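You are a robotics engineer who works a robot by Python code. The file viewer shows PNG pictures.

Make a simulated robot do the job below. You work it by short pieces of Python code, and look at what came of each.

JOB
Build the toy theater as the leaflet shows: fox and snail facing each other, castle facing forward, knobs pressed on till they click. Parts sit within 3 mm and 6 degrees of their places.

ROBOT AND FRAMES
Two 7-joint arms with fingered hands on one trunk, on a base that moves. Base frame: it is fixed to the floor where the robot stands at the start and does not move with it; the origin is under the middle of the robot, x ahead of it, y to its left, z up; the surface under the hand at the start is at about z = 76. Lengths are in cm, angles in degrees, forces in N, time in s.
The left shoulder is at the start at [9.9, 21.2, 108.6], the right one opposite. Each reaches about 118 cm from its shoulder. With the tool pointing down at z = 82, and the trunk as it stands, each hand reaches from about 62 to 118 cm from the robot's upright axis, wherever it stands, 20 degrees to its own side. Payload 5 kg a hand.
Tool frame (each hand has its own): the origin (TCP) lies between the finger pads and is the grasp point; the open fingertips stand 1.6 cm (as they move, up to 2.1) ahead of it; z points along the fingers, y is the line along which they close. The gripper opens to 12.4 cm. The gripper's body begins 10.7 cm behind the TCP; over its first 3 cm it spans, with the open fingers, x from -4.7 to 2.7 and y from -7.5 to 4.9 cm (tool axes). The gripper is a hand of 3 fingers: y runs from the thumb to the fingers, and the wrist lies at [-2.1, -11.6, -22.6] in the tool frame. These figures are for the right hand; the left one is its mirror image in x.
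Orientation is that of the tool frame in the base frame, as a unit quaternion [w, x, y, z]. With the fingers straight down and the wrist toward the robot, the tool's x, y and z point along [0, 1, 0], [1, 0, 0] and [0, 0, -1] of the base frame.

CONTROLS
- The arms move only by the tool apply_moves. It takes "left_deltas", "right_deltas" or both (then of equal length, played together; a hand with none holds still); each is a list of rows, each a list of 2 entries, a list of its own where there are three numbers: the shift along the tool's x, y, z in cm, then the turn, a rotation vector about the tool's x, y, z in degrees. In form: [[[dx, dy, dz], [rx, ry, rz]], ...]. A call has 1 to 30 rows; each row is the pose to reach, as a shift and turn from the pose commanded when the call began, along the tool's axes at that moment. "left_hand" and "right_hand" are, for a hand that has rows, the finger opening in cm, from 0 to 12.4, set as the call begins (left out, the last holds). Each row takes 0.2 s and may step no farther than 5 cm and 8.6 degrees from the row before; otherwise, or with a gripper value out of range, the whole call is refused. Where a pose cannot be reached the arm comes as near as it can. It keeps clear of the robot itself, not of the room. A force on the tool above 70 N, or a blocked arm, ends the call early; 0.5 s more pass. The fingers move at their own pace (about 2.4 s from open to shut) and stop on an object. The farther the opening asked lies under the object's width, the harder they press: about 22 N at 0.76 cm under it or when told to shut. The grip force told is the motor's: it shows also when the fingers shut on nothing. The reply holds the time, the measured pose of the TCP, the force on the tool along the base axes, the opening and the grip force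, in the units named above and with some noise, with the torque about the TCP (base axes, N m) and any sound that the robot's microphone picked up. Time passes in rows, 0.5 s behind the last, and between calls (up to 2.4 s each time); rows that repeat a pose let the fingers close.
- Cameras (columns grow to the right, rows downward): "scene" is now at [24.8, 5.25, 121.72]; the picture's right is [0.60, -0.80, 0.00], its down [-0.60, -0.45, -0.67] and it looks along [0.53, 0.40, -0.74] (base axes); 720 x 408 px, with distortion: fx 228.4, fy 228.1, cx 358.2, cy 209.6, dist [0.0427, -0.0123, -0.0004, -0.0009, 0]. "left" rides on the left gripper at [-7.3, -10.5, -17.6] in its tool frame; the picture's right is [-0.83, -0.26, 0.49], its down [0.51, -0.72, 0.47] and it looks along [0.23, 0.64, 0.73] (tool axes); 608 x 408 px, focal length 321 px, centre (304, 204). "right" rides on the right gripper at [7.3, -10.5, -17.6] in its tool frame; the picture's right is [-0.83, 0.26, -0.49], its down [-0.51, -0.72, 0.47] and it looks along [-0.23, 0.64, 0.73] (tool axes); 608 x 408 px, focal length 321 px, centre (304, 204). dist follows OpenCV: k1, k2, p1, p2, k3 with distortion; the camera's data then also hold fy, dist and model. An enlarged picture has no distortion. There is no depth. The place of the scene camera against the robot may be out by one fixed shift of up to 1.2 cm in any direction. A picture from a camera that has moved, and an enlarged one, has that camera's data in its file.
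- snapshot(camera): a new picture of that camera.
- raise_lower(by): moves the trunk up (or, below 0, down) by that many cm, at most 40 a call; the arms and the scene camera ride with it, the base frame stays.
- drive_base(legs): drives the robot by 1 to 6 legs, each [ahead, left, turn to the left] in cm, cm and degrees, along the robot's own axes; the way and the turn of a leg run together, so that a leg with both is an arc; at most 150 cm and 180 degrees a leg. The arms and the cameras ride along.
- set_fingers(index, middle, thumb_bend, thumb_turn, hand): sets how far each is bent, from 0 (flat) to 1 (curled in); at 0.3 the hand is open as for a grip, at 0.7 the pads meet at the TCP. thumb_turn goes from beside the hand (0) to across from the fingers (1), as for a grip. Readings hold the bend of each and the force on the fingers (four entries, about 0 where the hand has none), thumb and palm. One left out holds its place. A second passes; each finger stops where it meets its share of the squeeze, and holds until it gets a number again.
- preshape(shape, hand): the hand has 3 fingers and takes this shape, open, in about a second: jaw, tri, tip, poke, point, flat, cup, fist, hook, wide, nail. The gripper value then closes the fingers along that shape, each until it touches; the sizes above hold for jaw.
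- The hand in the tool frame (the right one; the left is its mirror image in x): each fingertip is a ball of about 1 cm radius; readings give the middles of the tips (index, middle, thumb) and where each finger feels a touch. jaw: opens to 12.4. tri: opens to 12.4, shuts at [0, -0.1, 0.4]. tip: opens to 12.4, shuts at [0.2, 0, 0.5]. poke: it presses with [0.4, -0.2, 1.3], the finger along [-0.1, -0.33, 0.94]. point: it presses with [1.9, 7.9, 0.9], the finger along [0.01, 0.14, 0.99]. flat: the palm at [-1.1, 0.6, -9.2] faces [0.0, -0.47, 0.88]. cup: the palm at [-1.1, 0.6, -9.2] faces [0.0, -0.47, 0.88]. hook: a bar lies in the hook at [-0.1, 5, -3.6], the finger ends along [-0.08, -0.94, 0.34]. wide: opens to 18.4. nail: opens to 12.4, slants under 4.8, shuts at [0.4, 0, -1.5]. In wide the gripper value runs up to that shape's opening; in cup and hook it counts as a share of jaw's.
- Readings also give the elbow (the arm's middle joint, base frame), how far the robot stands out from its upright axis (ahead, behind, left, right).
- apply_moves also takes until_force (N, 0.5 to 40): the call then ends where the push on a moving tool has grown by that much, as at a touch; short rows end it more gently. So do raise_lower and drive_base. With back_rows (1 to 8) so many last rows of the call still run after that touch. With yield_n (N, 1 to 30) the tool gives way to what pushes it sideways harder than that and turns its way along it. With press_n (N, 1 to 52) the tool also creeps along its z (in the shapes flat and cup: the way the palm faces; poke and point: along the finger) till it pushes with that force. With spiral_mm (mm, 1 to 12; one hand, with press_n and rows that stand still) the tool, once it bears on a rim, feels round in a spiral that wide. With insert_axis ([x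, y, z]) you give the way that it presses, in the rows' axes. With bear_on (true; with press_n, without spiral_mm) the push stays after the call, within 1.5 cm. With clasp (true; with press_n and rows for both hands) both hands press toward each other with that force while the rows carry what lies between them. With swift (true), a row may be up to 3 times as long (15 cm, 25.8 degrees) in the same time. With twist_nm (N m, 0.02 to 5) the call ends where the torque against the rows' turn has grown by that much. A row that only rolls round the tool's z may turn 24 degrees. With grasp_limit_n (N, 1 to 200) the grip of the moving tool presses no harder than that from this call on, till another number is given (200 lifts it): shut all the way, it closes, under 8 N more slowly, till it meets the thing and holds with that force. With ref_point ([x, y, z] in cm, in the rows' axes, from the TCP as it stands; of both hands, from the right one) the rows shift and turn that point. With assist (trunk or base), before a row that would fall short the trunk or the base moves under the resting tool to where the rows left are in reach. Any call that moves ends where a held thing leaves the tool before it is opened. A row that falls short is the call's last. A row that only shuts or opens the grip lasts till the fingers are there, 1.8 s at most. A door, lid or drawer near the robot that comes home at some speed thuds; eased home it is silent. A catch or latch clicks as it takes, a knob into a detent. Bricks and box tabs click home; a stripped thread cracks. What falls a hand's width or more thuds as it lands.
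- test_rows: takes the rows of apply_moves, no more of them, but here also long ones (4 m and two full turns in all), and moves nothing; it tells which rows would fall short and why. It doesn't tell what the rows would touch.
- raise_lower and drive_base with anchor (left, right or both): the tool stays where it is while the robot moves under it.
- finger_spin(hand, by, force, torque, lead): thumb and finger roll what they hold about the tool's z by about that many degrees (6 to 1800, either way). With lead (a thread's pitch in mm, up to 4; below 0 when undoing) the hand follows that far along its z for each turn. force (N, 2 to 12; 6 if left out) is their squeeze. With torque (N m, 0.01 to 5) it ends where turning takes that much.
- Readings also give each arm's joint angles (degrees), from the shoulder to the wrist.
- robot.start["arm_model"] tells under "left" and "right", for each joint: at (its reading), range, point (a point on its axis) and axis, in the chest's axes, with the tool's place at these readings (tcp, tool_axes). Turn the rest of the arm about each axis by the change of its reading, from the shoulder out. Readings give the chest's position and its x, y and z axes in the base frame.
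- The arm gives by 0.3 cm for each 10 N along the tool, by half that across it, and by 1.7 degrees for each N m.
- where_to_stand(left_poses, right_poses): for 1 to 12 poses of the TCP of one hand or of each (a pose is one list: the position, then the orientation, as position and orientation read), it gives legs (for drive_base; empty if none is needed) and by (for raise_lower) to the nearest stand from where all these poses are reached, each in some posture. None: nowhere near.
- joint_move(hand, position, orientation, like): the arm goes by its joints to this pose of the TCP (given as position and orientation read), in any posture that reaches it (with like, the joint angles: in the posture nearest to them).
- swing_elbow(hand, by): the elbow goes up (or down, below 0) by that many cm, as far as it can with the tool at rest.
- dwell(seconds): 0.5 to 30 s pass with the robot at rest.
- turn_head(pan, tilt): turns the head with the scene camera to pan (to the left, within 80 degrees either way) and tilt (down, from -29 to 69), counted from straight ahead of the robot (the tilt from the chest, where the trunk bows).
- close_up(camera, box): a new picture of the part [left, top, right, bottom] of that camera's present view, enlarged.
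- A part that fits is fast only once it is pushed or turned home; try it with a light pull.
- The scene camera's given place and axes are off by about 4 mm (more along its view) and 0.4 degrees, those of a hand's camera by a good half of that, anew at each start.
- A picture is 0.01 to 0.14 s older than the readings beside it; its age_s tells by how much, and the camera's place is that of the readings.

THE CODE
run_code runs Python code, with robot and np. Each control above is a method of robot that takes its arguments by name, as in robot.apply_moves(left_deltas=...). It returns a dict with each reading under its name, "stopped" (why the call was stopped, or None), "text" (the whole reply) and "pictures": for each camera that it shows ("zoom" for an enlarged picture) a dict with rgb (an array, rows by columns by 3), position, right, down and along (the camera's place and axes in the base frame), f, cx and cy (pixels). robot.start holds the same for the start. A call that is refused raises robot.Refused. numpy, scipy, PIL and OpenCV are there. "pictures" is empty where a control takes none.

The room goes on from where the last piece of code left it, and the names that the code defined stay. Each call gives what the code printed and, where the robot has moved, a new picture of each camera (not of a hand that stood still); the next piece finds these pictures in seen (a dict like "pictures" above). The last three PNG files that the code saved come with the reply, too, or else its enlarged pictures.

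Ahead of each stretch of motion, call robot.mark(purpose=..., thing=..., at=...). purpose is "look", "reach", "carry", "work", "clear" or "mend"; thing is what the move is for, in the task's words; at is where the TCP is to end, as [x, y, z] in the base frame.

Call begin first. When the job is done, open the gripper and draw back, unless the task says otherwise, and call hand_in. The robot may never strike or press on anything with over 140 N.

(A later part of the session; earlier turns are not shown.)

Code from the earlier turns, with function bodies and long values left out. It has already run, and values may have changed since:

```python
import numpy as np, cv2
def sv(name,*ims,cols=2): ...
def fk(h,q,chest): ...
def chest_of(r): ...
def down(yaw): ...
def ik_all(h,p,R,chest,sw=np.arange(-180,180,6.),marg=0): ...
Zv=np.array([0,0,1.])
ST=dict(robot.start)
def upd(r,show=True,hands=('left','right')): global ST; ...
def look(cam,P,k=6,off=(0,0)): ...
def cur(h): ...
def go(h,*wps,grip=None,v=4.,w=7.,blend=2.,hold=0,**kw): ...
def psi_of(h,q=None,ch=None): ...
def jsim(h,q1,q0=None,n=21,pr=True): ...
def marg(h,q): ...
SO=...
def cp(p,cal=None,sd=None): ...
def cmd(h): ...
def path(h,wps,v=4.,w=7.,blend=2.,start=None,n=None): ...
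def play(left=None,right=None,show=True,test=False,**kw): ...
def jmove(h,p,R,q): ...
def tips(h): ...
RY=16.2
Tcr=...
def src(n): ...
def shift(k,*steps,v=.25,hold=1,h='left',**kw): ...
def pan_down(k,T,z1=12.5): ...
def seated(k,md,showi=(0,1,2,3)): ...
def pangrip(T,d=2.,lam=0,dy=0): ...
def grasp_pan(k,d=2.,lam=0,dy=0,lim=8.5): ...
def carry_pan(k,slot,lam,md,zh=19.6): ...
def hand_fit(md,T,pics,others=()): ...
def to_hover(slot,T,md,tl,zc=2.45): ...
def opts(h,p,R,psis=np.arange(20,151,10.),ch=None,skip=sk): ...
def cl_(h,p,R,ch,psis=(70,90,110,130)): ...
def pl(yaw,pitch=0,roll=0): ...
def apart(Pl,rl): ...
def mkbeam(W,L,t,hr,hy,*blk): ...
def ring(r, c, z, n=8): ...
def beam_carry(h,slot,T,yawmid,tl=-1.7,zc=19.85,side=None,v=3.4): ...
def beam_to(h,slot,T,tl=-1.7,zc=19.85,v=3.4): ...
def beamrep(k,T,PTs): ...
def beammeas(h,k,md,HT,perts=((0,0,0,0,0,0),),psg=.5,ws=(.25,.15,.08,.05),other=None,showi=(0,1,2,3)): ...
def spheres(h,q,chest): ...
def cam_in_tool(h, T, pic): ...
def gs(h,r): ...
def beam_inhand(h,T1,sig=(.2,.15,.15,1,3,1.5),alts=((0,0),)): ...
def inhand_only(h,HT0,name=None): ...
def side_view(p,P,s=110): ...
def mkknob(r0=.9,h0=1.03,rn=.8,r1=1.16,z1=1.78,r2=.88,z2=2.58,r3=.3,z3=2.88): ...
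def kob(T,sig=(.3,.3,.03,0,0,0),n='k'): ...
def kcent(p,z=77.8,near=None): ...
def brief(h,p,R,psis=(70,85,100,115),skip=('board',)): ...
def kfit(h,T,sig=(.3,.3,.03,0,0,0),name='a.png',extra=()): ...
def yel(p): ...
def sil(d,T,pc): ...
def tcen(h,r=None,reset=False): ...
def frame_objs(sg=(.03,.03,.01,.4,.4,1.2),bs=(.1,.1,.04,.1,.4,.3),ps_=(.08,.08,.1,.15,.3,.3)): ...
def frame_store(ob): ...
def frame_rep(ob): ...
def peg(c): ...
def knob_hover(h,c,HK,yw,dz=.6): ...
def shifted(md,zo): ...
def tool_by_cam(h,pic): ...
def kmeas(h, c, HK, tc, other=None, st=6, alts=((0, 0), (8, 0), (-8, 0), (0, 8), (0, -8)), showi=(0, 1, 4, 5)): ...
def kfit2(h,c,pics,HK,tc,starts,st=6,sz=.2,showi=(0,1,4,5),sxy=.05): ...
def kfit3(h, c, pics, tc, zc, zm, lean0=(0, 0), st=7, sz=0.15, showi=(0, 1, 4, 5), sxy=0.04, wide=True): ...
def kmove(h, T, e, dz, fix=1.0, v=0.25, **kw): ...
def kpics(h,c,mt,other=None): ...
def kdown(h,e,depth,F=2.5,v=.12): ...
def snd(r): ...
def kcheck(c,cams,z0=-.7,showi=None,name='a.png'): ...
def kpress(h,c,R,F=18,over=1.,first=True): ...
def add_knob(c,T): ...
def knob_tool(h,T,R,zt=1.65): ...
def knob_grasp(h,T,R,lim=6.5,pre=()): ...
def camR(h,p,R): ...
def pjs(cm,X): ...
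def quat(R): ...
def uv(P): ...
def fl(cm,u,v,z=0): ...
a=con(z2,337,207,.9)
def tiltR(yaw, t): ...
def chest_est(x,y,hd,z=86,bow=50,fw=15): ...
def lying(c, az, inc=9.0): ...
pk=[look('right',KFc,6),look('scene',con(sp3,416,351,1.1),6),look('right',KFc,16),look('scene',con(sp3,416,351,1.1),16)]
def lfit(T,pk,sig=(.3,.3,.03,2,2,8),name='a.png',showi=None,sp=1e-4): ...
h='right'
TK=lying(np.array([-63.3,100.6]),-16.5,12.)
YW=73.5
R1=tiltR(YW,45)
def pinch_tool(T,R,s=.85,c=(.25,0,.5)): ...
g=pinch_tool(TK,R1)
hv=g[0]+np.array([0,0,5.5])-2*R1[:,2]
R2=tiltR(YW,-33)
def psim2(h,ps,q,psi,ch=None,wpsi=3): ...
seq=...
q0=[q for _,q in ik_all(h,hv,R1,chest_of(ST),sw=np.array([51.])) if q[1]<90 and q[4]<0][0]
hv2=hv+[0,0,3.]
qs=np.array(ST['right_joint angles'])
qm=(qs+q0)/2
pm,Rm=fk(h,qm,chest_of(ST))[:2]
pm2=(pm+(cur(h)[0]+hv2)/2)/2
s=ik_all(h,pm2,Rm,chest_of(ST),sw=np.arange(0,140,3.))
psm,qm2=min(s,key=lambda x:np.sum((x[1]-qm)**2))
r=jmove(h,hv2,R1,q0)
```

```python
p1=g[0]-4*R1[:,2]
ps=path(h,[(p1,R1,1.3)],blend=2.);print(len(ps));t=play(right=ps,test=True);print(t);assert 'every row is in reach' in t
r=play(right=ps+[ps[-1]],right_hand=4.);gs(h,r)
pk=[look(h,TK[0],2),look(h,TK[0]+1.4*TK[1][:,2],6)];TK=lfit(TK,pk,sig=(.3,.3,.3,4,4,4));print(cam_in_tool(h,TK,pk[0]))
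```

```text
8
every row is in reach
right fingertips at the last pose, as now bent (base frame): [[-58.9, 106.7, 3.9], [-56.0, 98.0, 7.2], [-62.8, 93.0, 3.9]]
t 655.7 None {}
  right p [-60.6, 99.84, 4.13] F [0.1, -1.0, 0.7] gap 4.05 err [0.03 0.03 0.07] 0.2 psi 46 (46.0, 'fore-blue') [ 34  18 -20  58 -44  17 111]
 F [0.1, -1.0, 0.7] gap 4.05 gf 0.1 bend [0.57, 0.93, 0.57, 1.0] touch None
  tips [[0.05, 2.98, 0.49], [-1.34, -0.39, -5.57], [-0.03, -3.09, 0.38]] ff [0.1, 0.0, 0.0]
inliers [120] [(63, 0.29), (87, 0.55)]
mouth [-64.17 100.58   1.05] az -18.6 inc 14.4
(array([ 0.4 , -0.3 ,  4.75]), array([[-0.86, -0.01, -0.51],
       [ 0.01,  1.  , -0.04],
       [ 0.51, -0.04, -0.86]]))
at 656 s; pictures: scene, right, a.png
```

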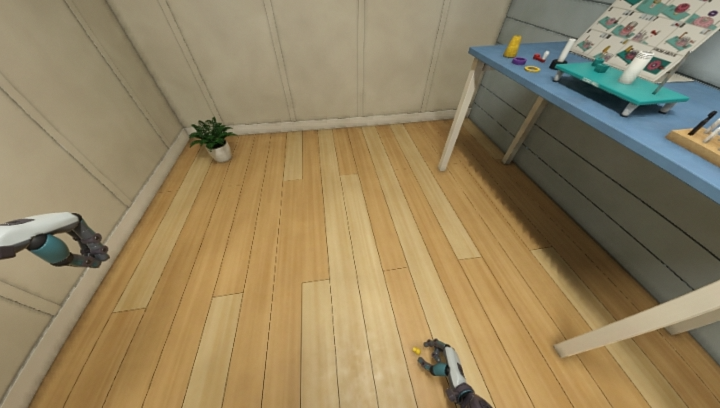

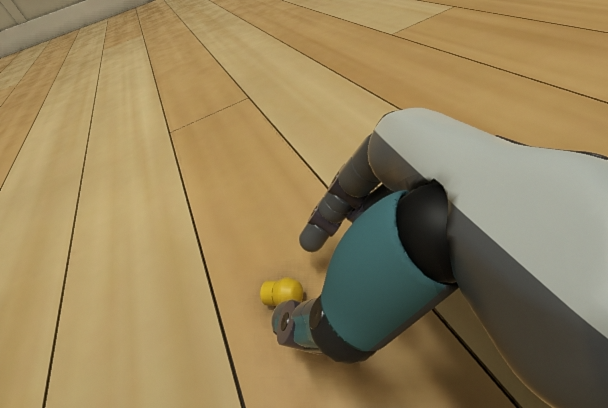

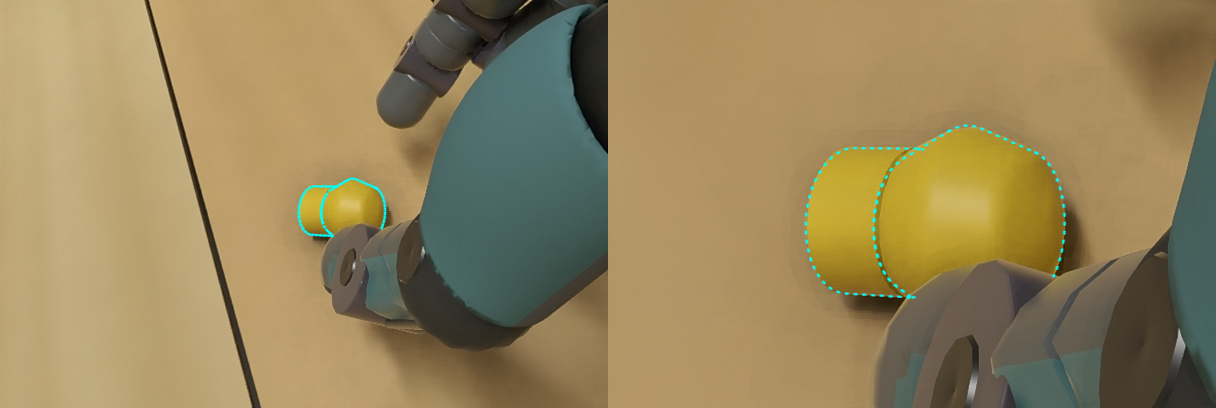

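```python
cpk=cp(pk[0]);d=TK[0]-cpk['position'];m=cpk['position']+d*(0.92-cpk['position'][2])/d[2];print(m);TK=(m,TK[1])
R1=tiltR(72.5,45);g=pinch_tool(TK,R1,s=.8,c=(.1,0,.47));print(g[0])
r=go(h,(g[0]+.7*Zv-.3*R1[:,2],R1,.8),(g[0]-.05*Zv,R1,.2),blend=1.,until_force=2.,grip=3.4);gs(h,r)
pk=[look(h,TK[0],2),look(h,TK[0]+1.4*TK[1][:,2],6)];TK2=lfit(TK,pk,sig=(.2,.2,.2,3,3,3));a=cam_in_tool(h,TK2,pk[0]);print(a[0],'neck in tool',a[0]+.8*a[1][:,2],a[1][:,2])
sv('b.png',look('scene',TK[0],8))
```

```text
[-64.22 100.66   0.92]
[-63.1  100.29   1.38]
t 658.5 stopped in row 10 (right hand): the force on the tool changed by as much as was asked; the commanded pose now lies on the row's line, as far along as the tool got {}
  right p [-63.04, 100.28, 1.57] F [-0.5, 0.2, -0.5] gap 3.46 err [ 0.06 -0.01  0.24] 0.2 psi 36 (48.6, 'fore-blue') [ 37  13 -16  52 -44  19 106]
 F [-0.5, 0.2, -0.5] gap 3.46 gf 0.0 bend [0.59, 0.93, 0.59, 1.0] touch None
  tips [[0.17, 2.63, 0.53], [-1.29, -0.35, -5.69], [0.14, -2.76, 0.34]] ff [0.0, 0.1, 0.3]
Traceback (most recent call last):
  File "code345", line 4, in <module>
    pk=[look(h,TK[0],2),look(h,TK[0]+1.4*TK[1][:,2],6)];TK2=lfit(TK,pk,sig=(.2,.2,.2,3,3,3));a=cam_in_tool(h,TK2,pk[0]);print(a[0],'neck in tool',a[0]+.8*a[1][:,2],a[1][:,2])
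                                                            ~~~~^^^^^^^^^^^^^^^^^^^^^^^^^^^^
  File "code338", line 3, in lfit
    ob=[kob(T,sig)];mfit(ob,pk,ws=(.4,.25,.12,.06,.04),sp=sp,sr=sp,name=name,showi=showi);T=ob[0]['T'];u=T[1][:,2]
                    ~~~~^^^^^^^^^^^^^^^^^^^^^^^^^^^^^^^^^^^^^^^^^^^^^^^^^^^^^^^^^^^^^^^^^
  File "code151", line 98, in mfit
    s=least_squares(f,x[fr],max_nfev=14,x_scale=sig[fr]);x[fr]=s.x
  File "code151", line 97, in f
    z=x.copy();z[fr]=y;r=np.concatenate([e/d[4] for e,d in zip(res(z),dat) if d is not None]);return np.r_[np.sign(r)*np.sqrt(np.log1p(r*r))*.6,y/sig[fr]]
                         ~~~~~~~~~~~~~~^^^^^^^^^^^^^^^^^^^^^^^^^^^^^^^^^^^^^^^^^^^^^^^^^^^^^^
ValueError: need at least one array to concatenate
at 658 s; pictures: scene, right, 2761_zoom.png, 2763_zoom.png
```

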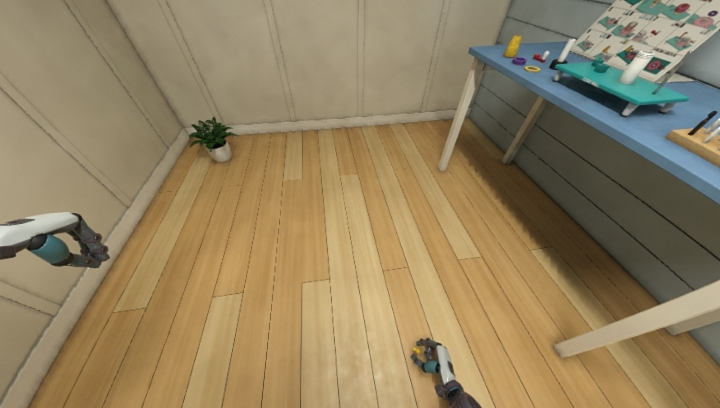

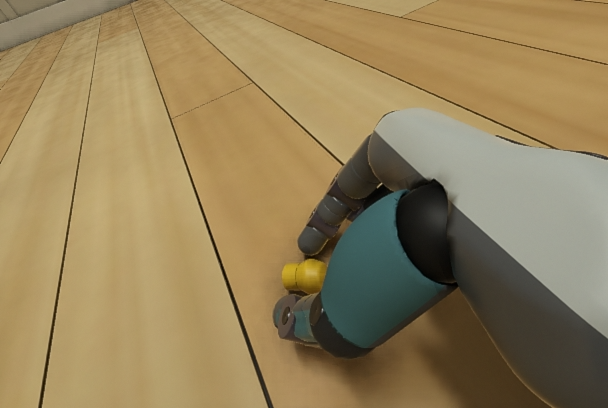

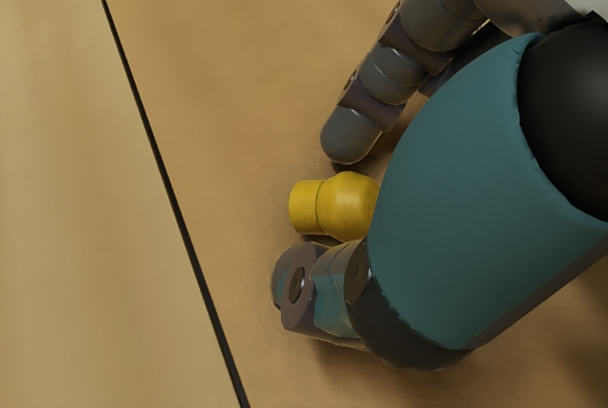

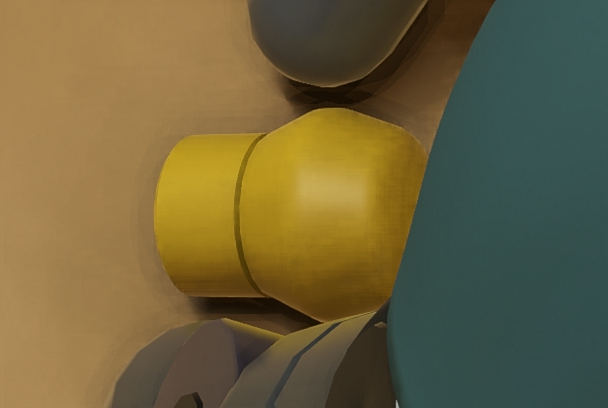

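```python
def lpics(h,T): c=T[0]+1.4*T[1][:,2];return [look(h,c,1.4),look(h,c,3.),look(h,c,6)]
pk=lpics(h,TK);TK2=lfit(TK,pk,sig=(.2,.2,.2,3,3,3),showi=(1,2));a=cam_in_tool(h,TK2,pk[0]);print(a[0],'neck in tool',a[0]+.8*a[1][:,2],a[1][:,2])
sv('b.png',look('scene',TK[0],8))
p,R=cmd(h);R2=tiltR(72.5,-32)
ps=path(h,[(p+1.2*Zv,R,.5),(p+1.5*Zv,R2),(p+.3*Zv,R2,.5)],blend=1.5,w=7);print(len(ps));print(play(right=ps,test=True));o=psim2(h,ps,np.array(ST['right_joint angles']),psi_of(h));print([(int(x[0]),np.round(x[1]).astype(int).tolist()) for x in o[::4]])
```

```text
inliers [169] [(50, 0.35), (89, 0.53), (91, 0.96)]
mouth [-64.25 100.57   0.87] az -18.8 inc 14.4
[ 0.38 -0.08  1.37] neck in tool [-0.03 -0.1   0.69] [-0.51 -0.02 -0.86]
18
every row is in reach
right fingertips at the last pose, as now bent (base frame): [[-62.1, 102.7, 1.5], [-65.0, 100.5, 7.5], [-63.8, 97.6, 1.5]]
[(36, [36, 13, -16, 52, -44, 19, 106]), (47, [36, 21, -32, 64, -41, -2, 110]), (48, [44, 25, -51, 72, -26, -39, 93]), (44, [53, 18, -63, 66, -24, -67, 84]), (43, [57, 12, -68, 55, -24, -74, 81])]
at 658 s; pictures: scene, a.png, b.png
```

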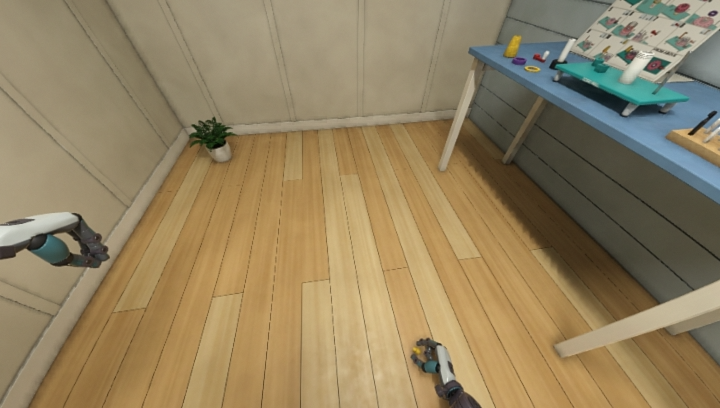

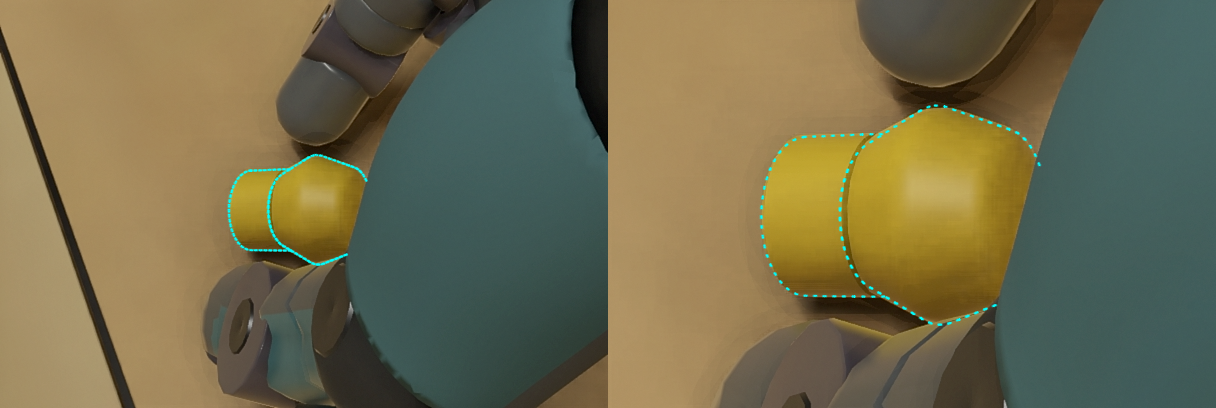

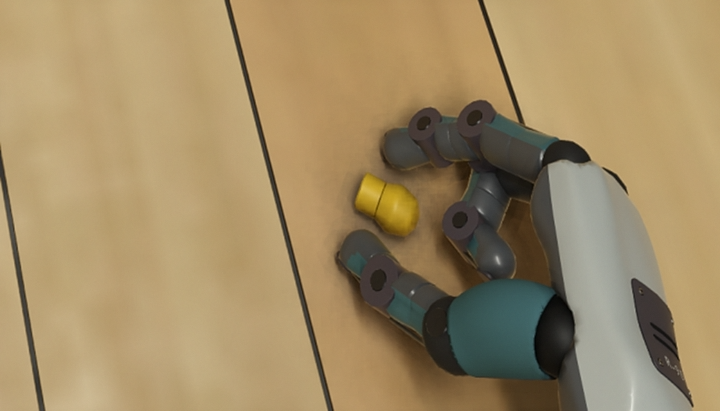

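```python
p,R=cmd(h);p1=p+R@[0,-.05,0]-.06*Zv
r=play(right=[(p1,R)]*9,right_hand=0,grasp_limit_n=5.5);gs(h,r)
pk=lpics(h,TK2);TK3=lfit(TK2,pk,sig=(.2,.2,.2,6,6,6),showi=(1,2));a=cam_in_tool(h,TK3,pk[0]);print(a[0],'neck in tool',a[0]+.8*a[1][:,2],a[1][:,2])
sv('b.png',look('scene',TK[0],8))
```

```text
t 661.4 None {'right_mean force': [-0.38, -0.06, 1.68]}
  right p [-63.02, 100.27, 1.56] F [-0.8, -0.8, 0.8] gap 1.41 err [0.03 0.04 0.05] 0.1 psi 36 (48.5, 'fore-blue') [ 37  13 -16  52 -44  19 106]
 F [-0.8, -0.8, 0.8] gap 1.41 gf 3.1 bend [0.65, 0.97, 0.65, 1.0] touch [[0.04, 0.86, 0.49], None, [-0.26, -1.12, 0.65]]
  tips [[0.28, 1.61, 0.5], [-1.33, -0.38, -6.37], [0.09, -1.84, 0.42]] ff [2.7, 0.1, 3.4]
inliers [107] [(29, 0.46), (52, 0.36), (52, 0.46)]
mouth [-64.14 100.66   0.71] az -14.8 inc 13.0
[0.23 0.04 1.44] neck in tool [-0.19  0.07  0.76] [-0.53  0.04 -0.85]
at 661 s; pictures: scene, right, a.png, b.png
```

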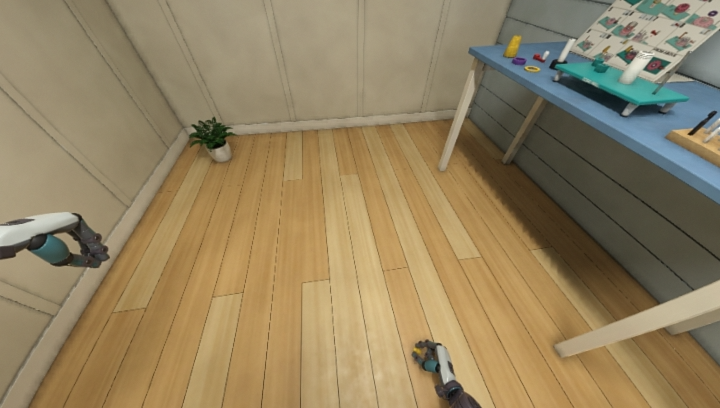

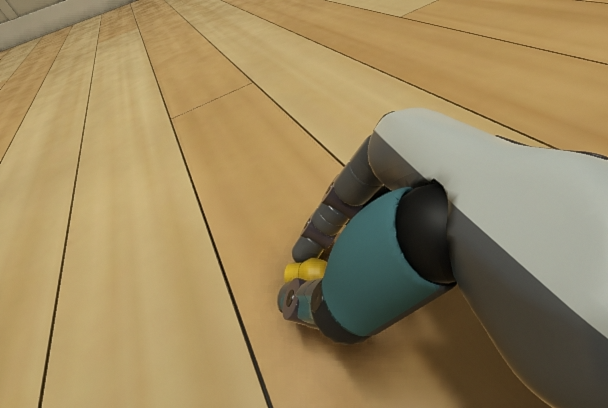

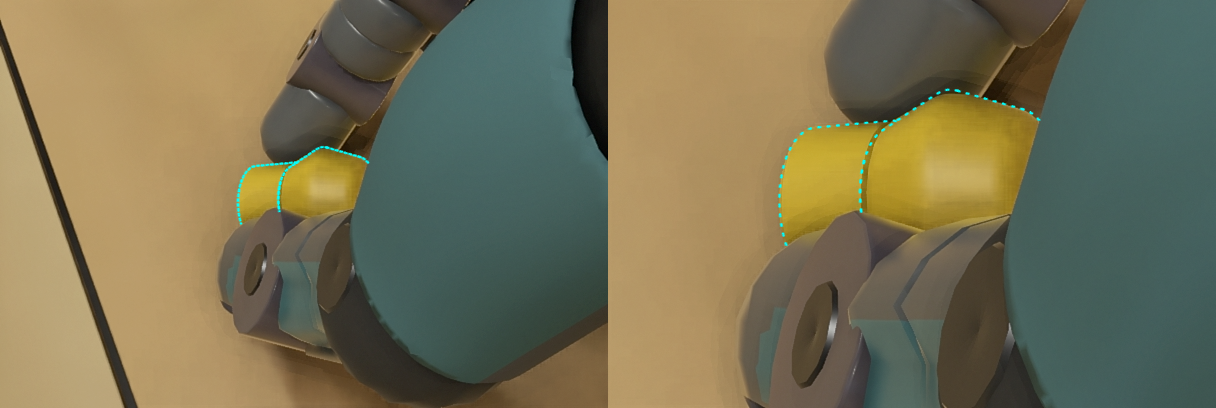

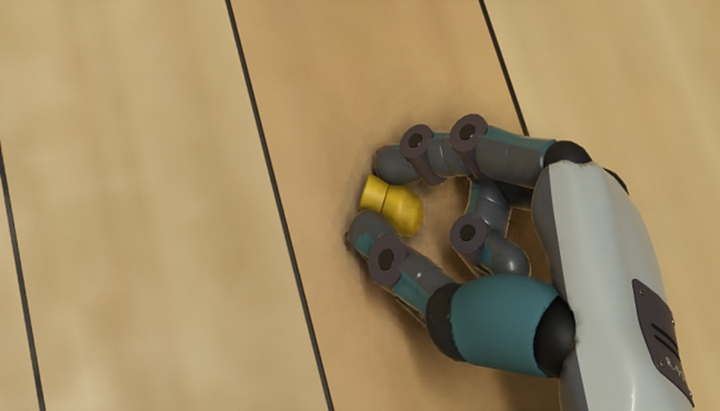

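```python
p,R=cmd(h);Nt=np.array([-.05,0,.65]);N=p+R@Nt;print(N);R2=tiltR(72.5,-32)
N1=N+.85*Zv;ps0=path(h,[(N1,R,.3),(N1+.1*Zv,R2)],blend=2.,w=7.5,start=(N,R));ps=[(n-Rr@Nt,Rr) for n,Rr in ps0];print(len(ps))
t=play(right=ps,test=True);assert 'every row is in reach' in t
r=play(right=ps+[ps[-1]]);gs(h,r)
p,R=cur(h);T0=(p+R@a[0],R@a[1]);pk=lpics(h,T0)
sv('b.png',look('scene',T0[0],8))
TK4=lfit(T0,pk,sig=(.2,.2,.2,6,6,6),showi=(1,2));a4=cam_in_tool(h,TK4,pk[0]);print(a4[0],'neck in tool',a4[0]+.8*a4[1][:,2],a4[1][:,2])
```

```text
[-63.45 100.37   1.03]
16
t 665.2 None {}
  right p [-63.9, 100.34, 2.63] F [0.5, -1.1, -0.6] gap 1.06 err [-0.08 -0.15  0.12] 0.5 psi 37 (50.7, 'upper-blue') [ 55  11 -62  56 -28 -74  78]
 F [0.5, -1.1, -0.6] gap 1.06 gf 3.2 bend [0.65, 0.98, 0.66, 1.0] touch [[-0.02, 0.91, 0.52], None, [-0.09, -0.81, 0.48]]
  tips [[0.33, 1.54, 0.53], [-1.36, -0.39, -6.59], [0.03, -1.7, 0.41]] ff [3.2, 0.1, 3.2]
inliers [85] [(24, 0.42), (46, 0.4), (45, 0.67)]
mouth [-63.16 100.16   1.29] az 77.4 inc 87.4
[0.07 0.06 1.54] neck in tool [-0.35  0.1   0.86] [-0.53  0.04 -0.85]
at 665 s; pictures: scene, right, b.png, a.png
```

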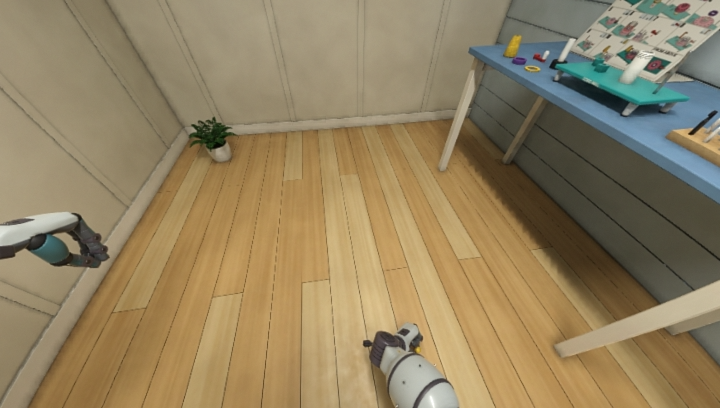

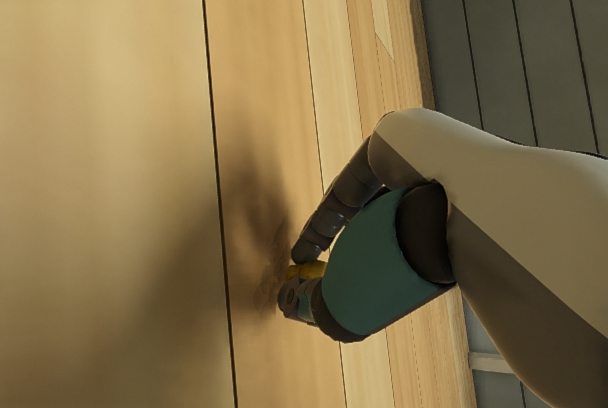

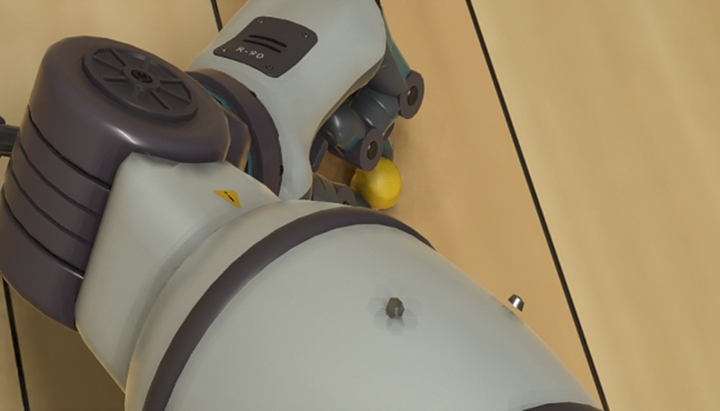

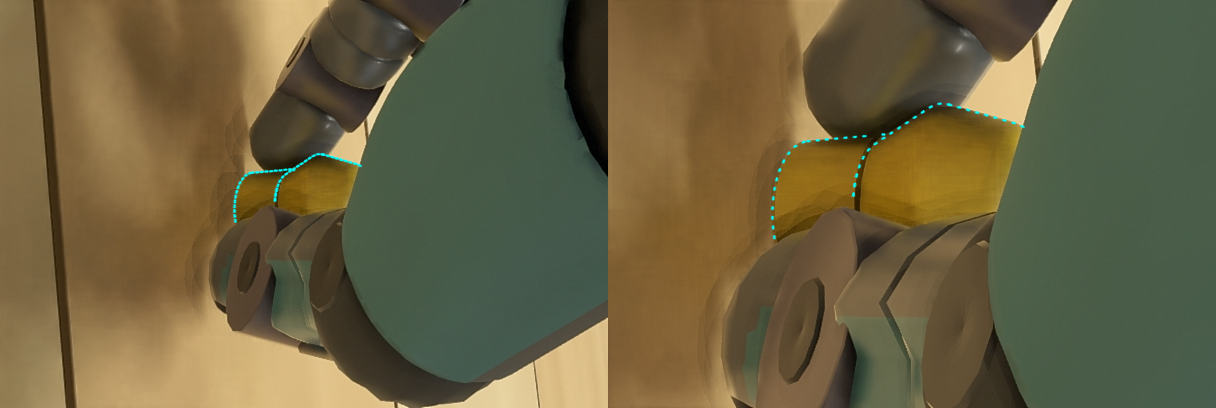

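```python
p,R=cmd(h);r=go(h,(p-.7*Zv,R,.35),(p-1.45*Zv,R,.15),blend=.5,until_force=1.8);gs(h,r)
p,R=cur(h);T0=(p+R@a4[0],R@a4[1]);pk=lpics(h,T0);TK4=lfit(T0,pk,sig=(.2,.2,.2,6,6,6),showi=(1,2),name='b.png')
if TK4[1][2,2]>np.cos(np.radians(7)) and TK4[0][2]<.6:
    p,R=cmd(h);r=play(right=[(p,R)]*3,right_hand=3.6);gs(h,r)
    T0=(np.r_[TK4[0][:2],0],np.eye(3));pk=lpics(h,T0);TK5=lfit(T0,pk,sig=(.3,.3,.2,3,3,0),showi=(1,2))
```

```text
t 666.8 stopped in row 5 (right hand): the force on the tool changed by as much as was asked; the commanded pose now lies on the row's line, as far along as the tool got {}
  right p [-63.88, 100.56, 1.73] F [-0.5, -0.2, 0.7] gap 1.02 err [-0.03  0.12  0.63] 0.2 psi 37 (51.1, 'upper-blue') [ 56  10 -62  54 -28 -73  79]
 F [-0.5, -0.2, 0.7] gap 1.02 gf 2.6 bend [0.65, 0.97, 0.66, 1.0] touch [[0.01, 1.03, 0.7], None, [-0.1, -0.77, 0.48]]
  tips [[0.1, 1.5, 0.6], [-1.27, -0.4, -6.56], [0.03, -1.7, 0.41]] ff [3.7, 0.1, 3.1]
inliers [74] [(13, 0.6), (44, 0.5), (44, 0.66)]
mouth [-63.07 100.36   0.34] az 68.2 inc 86.0
t 668.8 None {'right_mean force': [-0.02, -0.23, 0.25]}
  right p [-63.82, 100.52, 1.79] F [-0.1, 0.5, -0.8] gap 3.36 err [ 0.06 -0.04  0.06] 0.2 psi 37 (51.0, 'upper-blue') [ 55  10 -62  54 -28 -73  79]
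 F [-0.1, 0.5, -0.8] gap 3.36 gf 0.1 bend [0.57, 0.93, 0.59, 1.0] touch None
  tips [[0.03, 2.79, 0.54], [-1.32, -0.44, -5.68], [-0.03, -2.86, 0.37]] ff [0.0, 0.0, 0.1]
inliers [167] [(51, 0.42), (92, 0.48), (93, 1.01)]
mouth [-63.04 100.26   0.15] az -173.8 inc 84.4
at 669 s; pictures: scene, right, b.png, a.png
```

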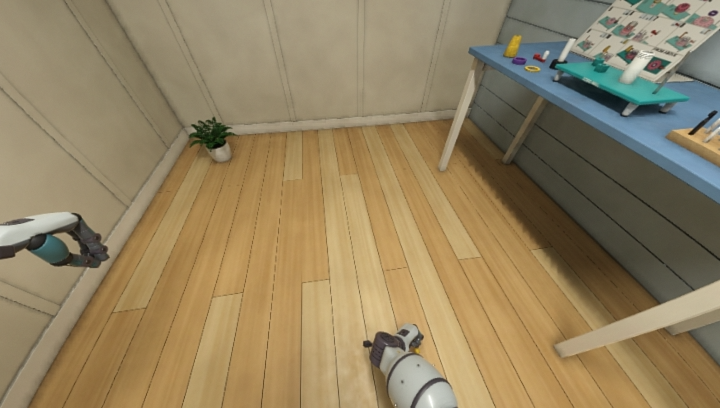

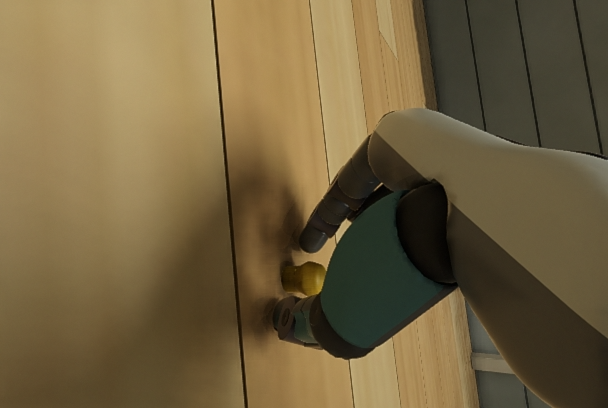

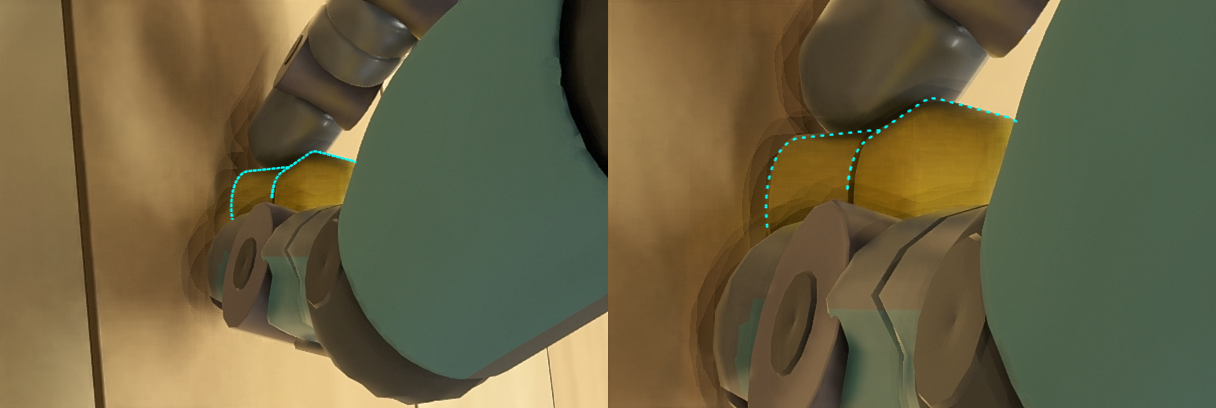

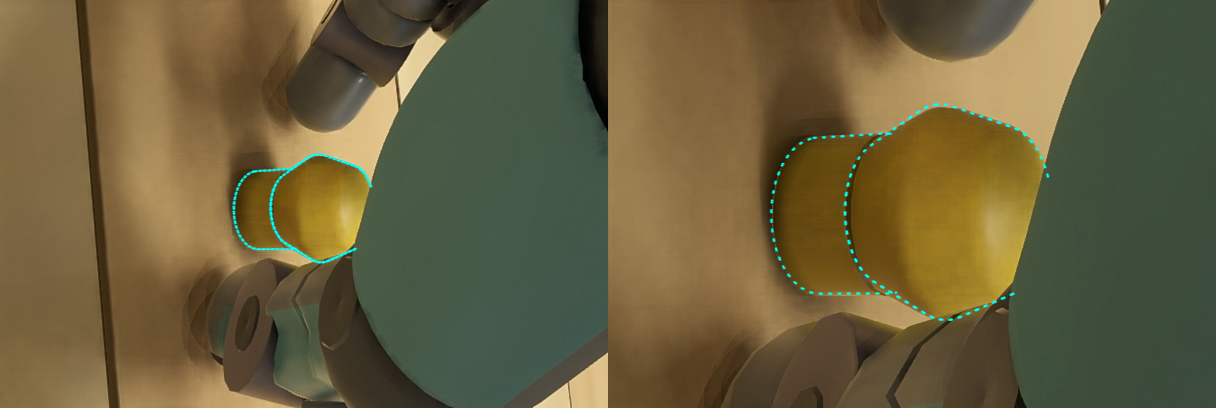

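```python
TK5=(np.array([-63.0,100.35,0.]),np.eye(3));Rk=down(72.5);p,R=cmd(h);p1=TK5[0]+[0,0,3.9]-Rk@[-.15,.1,0]
ps=path(h,[(p+.8*Zv-.3*R[:,2],R,.5),(p1,Rk,.8)],blend=1.,w=8);t=play(right=ps,test=True);assert 'every row is in reach' in t
r=play(right=ps,right_hand=5.)
r=robot.preshape(shape='tri',hand='right');upd(r,False);tips(h);print(r['right_finger_gap'])
TK5,pk=kfit(h,TK5,sig=(.3,.3,.03,0,0,0));print(TK5[0],cam_in_tool(h,TK5,pk[0])[0])
```

```text
t 670.8 None {}
  right p [-63.31, 100.29, 3.87] F [-0.4, 0.7, -0.1] gap 4.44 err [-0.14 -0.01 -0.03] 0.3 psi 50 (43.7, 'upper-table') [ 47  26 -57  74 -23 -49  92]
  tips [[1.11, 6.92, 0.46], [-1.25, 6.6, 0.64], [0.0, -7.17, 0.23]] ff [0.1, 0.0, 0.0]
11.61
inliers [197] [(55, 0.53), (99, 0.53), (99, 0.57)]
[-63.15 100.25  -0.01] [-0.16 -0.02  3.9 ]
at 672 s; pictures: scene, right, a.png
```

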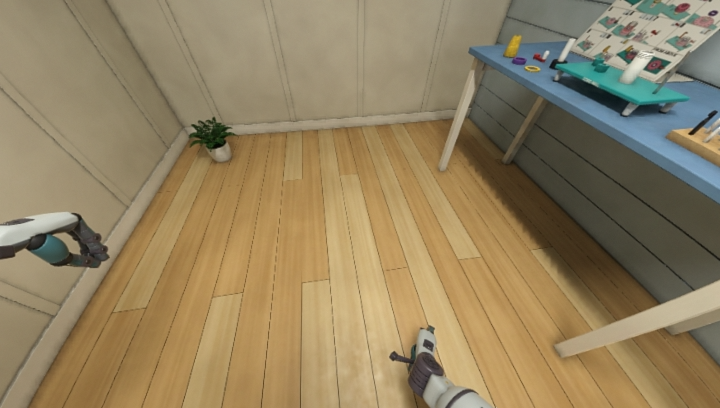

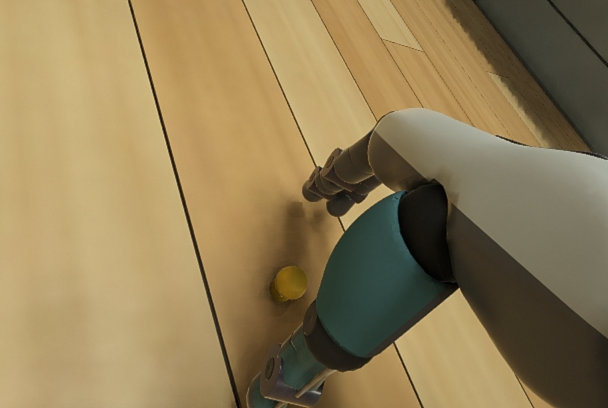

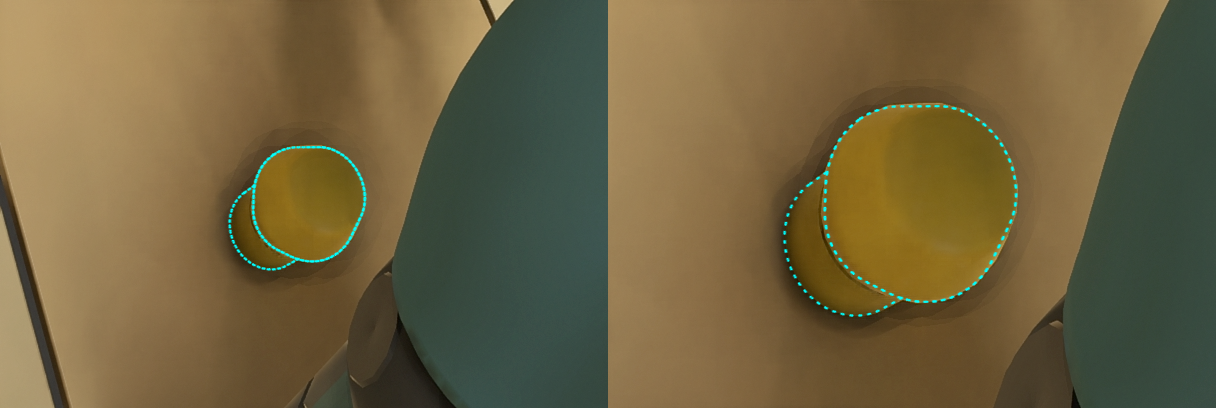

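```python
g=(TK5[0]-Rk@[-.05,.1,1.75],Rk);p,R=cmd(h)
ps=[(p+(g[0]-p)*[1,1,0]*k/4,Rk) for k in (1,2,3,4)]+path(h,[(g[0]+.5*Zv,Rk,.4),g+(.25,)],blend=.5,start=(np.r_[g[0][:2],p[2]],Rk))
r=play(right=ps,right_hand=3.3,until_force=2.5);gs(h,r)
TK6,pk=kfit(h,TK5,sig=(.2,.2,.05,0,0,0));a=cam_in_tool(h,TK6,pk[0])[0];print(TK6[0],a)
```

```text
t 676.7 None {}
  right p [-63.17, 100.04, 1.83] F [0.6, 0.2, 0.6] gap 3.26 err [ 0.06 -0.13  0.09] 0.3 psi 49 (45.1, 'upper-table') [ 48  24 -56  70 -25 -46  93]
 F [0.6, 0.2, 0.6] gap 3.26 gf 0.0 bend [0.59, 0.59, 0.59, 1.0] touch None
  tips [[1.16, 2.62, 0.46], [-1.18, 2.6, 0.52], [0.03, -2.73, 0.32]] ff [0.1, 0.0, 0.1]
inliers [181] [(60, 0.67), (101, 0.45), (101, 0.88)]
[-63.05 100.09   0.06] [-0.11  0.08  1.77]
at 677 s; pictures: scene, right, a.png
```

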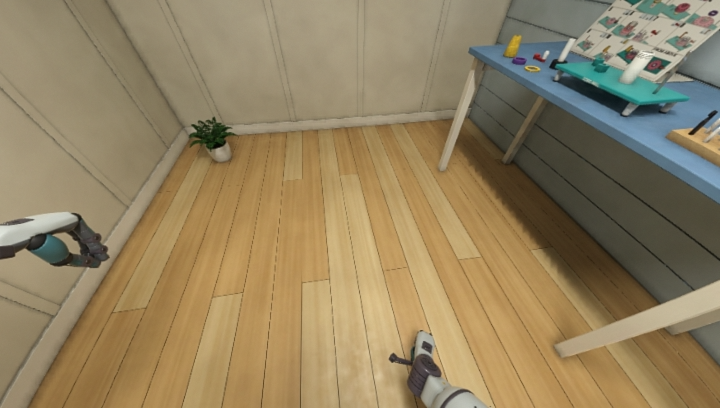

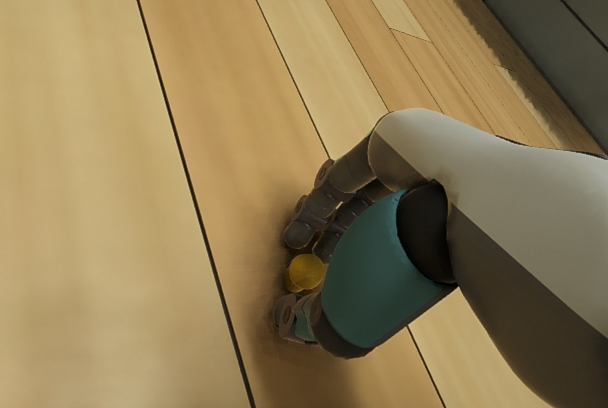

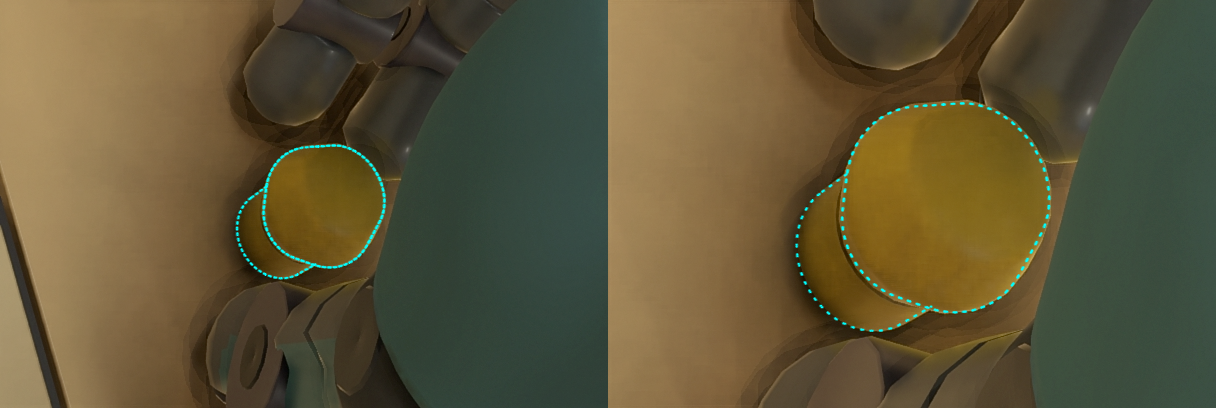

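```python
p,R=cmd(h);p1=p+R@[-.08,0,.1]
r=play(right=[(p1,R)]*10,right_hand=0,grasp_limit_n=6.5,show=False);gs(h,r)
if ST['right_grasp_force']<4.5: r=play(right=[cmd(h)]*3,show=False);gs(h,r)
if r.get('right_touch') and all(x is not None for x in r['right_touch']):
    tcen(h,r,True);p,R=cmd(h);r=go(h,(p+2.2*Zv,R,.6),blend=1.);gs(h,r);c4,zc4=tcen(h,r,True)
    p,R=cur(h);T0=(p+R@np.r_[c4,1.25],np.eye(3));pk=lpics(h,T0);TK7=lfit(T0,pk,sig=(.05,.05,.3,6,6,0),showi=(1,2));print(cam_in_tool(h,TK7,pk[0])[0])
```

```text
F [0.9, -0.8, -0.3] gap 0.94 gf 6.1 bend [0.68, 0.68, 0.66, 1.0] touch [[0.58, 0.71, 0.28], [-0.66, 0.7, 0.3], [0.02, -0.8, 0.31]]
  tips [[1.26, 1.2, 0.46], [-1.26, 1.23, 0.5], [0.01, -1.74, 0.23]] ff [2.7, 4.2, 5.7]
touch centre [-0.03  0.08] r 0.88 z [0.28 0.3  0.31] 1
t 680.1 None {}
  right p [-63.01, 100.09, 3.81] F [-0.2, 0.2, -0.1] gap 0.94 err [ 0.08  0.   -0.04] 0.1 psi 49 (43.8, 'upper-table') [ 47  26 -56  74 -24 -48  92]
 F [-0.2, 0.2, -0.1] gap 0.94 gf 6.9 bend [0.68, 0.68, 0.66, 1.0] touch [[0.62, 0.64, 0.34], [-0.72, 0.71, 0.27], [-0.02, -0.77, 0.29]]
  tips [[1.26, 1.2, 0.46], [-1.26, 1.23, 0.5], [0.01, -1.74, 0.23]] ff [2.8, 4.2, 5.6]
touch centre [-0.08  0.11] r 0.88 z [0.34 0.27 0.29] 1
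inliers [88] [(30, 0.51), (52, 0.45), (52, 0.89)]
mouth [-62.89 100.1    2.64] az 136.9 inc 88.9
[-0.11  0.05  1.17]
at 680 s; pictures: scene, right, a.png
```

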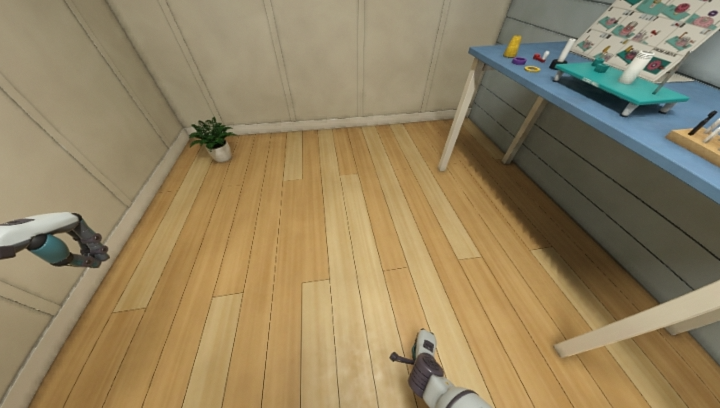

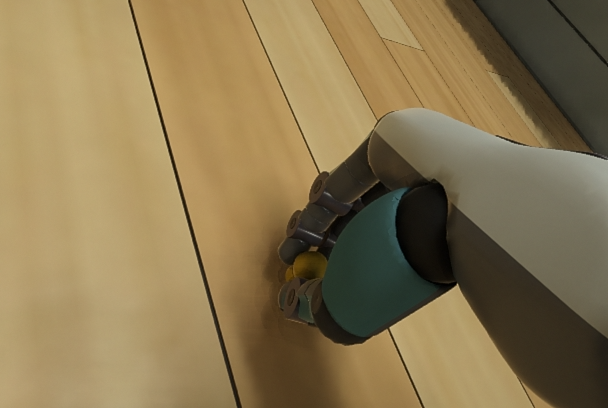

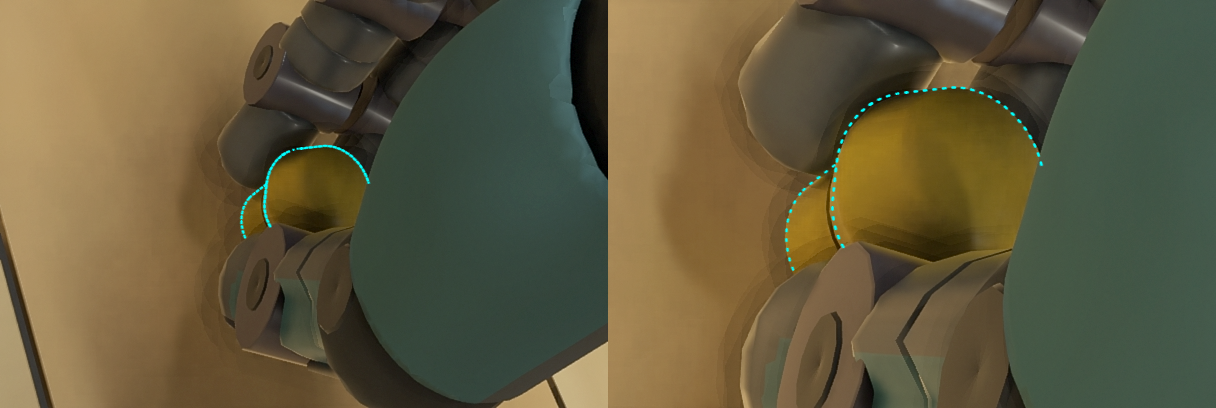

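```python
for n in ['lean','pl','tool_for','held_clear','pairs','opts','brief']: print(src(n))
print(Tcr,RY,SO['crown'].keys() if isinstance(SO['crown'],dict) else type(SO['crown']))
print({k:(v if np.size(v)<60 else '..') for k,v in SO['crown'].items()} if isinstance(SO['crown'],dict) else SO['crown'])
```

```text
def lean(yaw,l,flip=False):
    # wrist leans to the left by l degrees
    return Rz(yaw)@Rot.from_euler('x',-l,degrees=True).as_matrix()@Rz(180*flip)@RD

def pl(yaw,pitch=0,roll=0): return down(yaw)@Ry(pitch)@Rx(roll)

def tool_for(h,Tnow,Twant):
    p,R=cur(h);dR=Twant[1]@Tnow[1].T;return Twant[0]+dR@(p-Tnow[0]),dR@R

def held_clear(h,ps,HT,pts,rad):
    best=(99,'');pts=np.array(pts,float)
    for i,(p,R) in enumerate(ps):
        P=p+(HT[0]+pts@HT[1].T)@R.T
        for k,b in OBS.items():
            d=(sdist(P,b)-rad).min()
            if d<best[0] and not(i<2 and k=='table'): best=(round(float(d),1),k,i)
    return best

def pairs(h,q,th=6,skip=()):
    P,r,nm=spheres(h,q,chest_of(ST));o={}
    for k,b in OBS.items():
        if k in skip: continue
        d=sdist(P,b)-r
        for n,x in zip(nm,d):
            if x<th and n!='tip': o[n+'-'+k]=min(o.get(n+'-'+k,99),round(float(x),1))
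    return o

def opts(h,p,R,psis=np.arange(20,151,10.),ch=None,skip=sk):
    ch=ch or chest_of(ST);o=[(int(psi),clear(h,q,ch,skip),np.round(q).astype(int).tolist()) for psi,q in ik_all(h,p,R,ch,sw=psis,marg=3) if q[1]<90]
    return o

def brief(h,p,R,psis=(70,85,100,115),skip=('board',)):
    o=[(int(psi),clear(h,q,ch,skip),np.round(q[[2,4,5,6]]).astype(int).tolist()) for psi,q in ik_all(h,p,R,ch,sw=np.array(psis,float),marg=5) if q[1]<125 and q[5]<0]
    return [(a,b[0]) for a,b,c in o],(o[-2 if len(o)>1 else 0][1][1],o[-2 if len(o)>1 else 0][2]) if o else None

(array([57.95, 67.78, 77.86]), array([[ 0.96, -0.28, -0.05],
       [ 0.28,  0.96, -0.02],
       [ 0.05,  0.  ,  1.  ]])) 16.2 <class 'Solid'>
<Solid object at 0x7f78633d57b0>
at 680 s; pictures: none, as the robot has not moved
```

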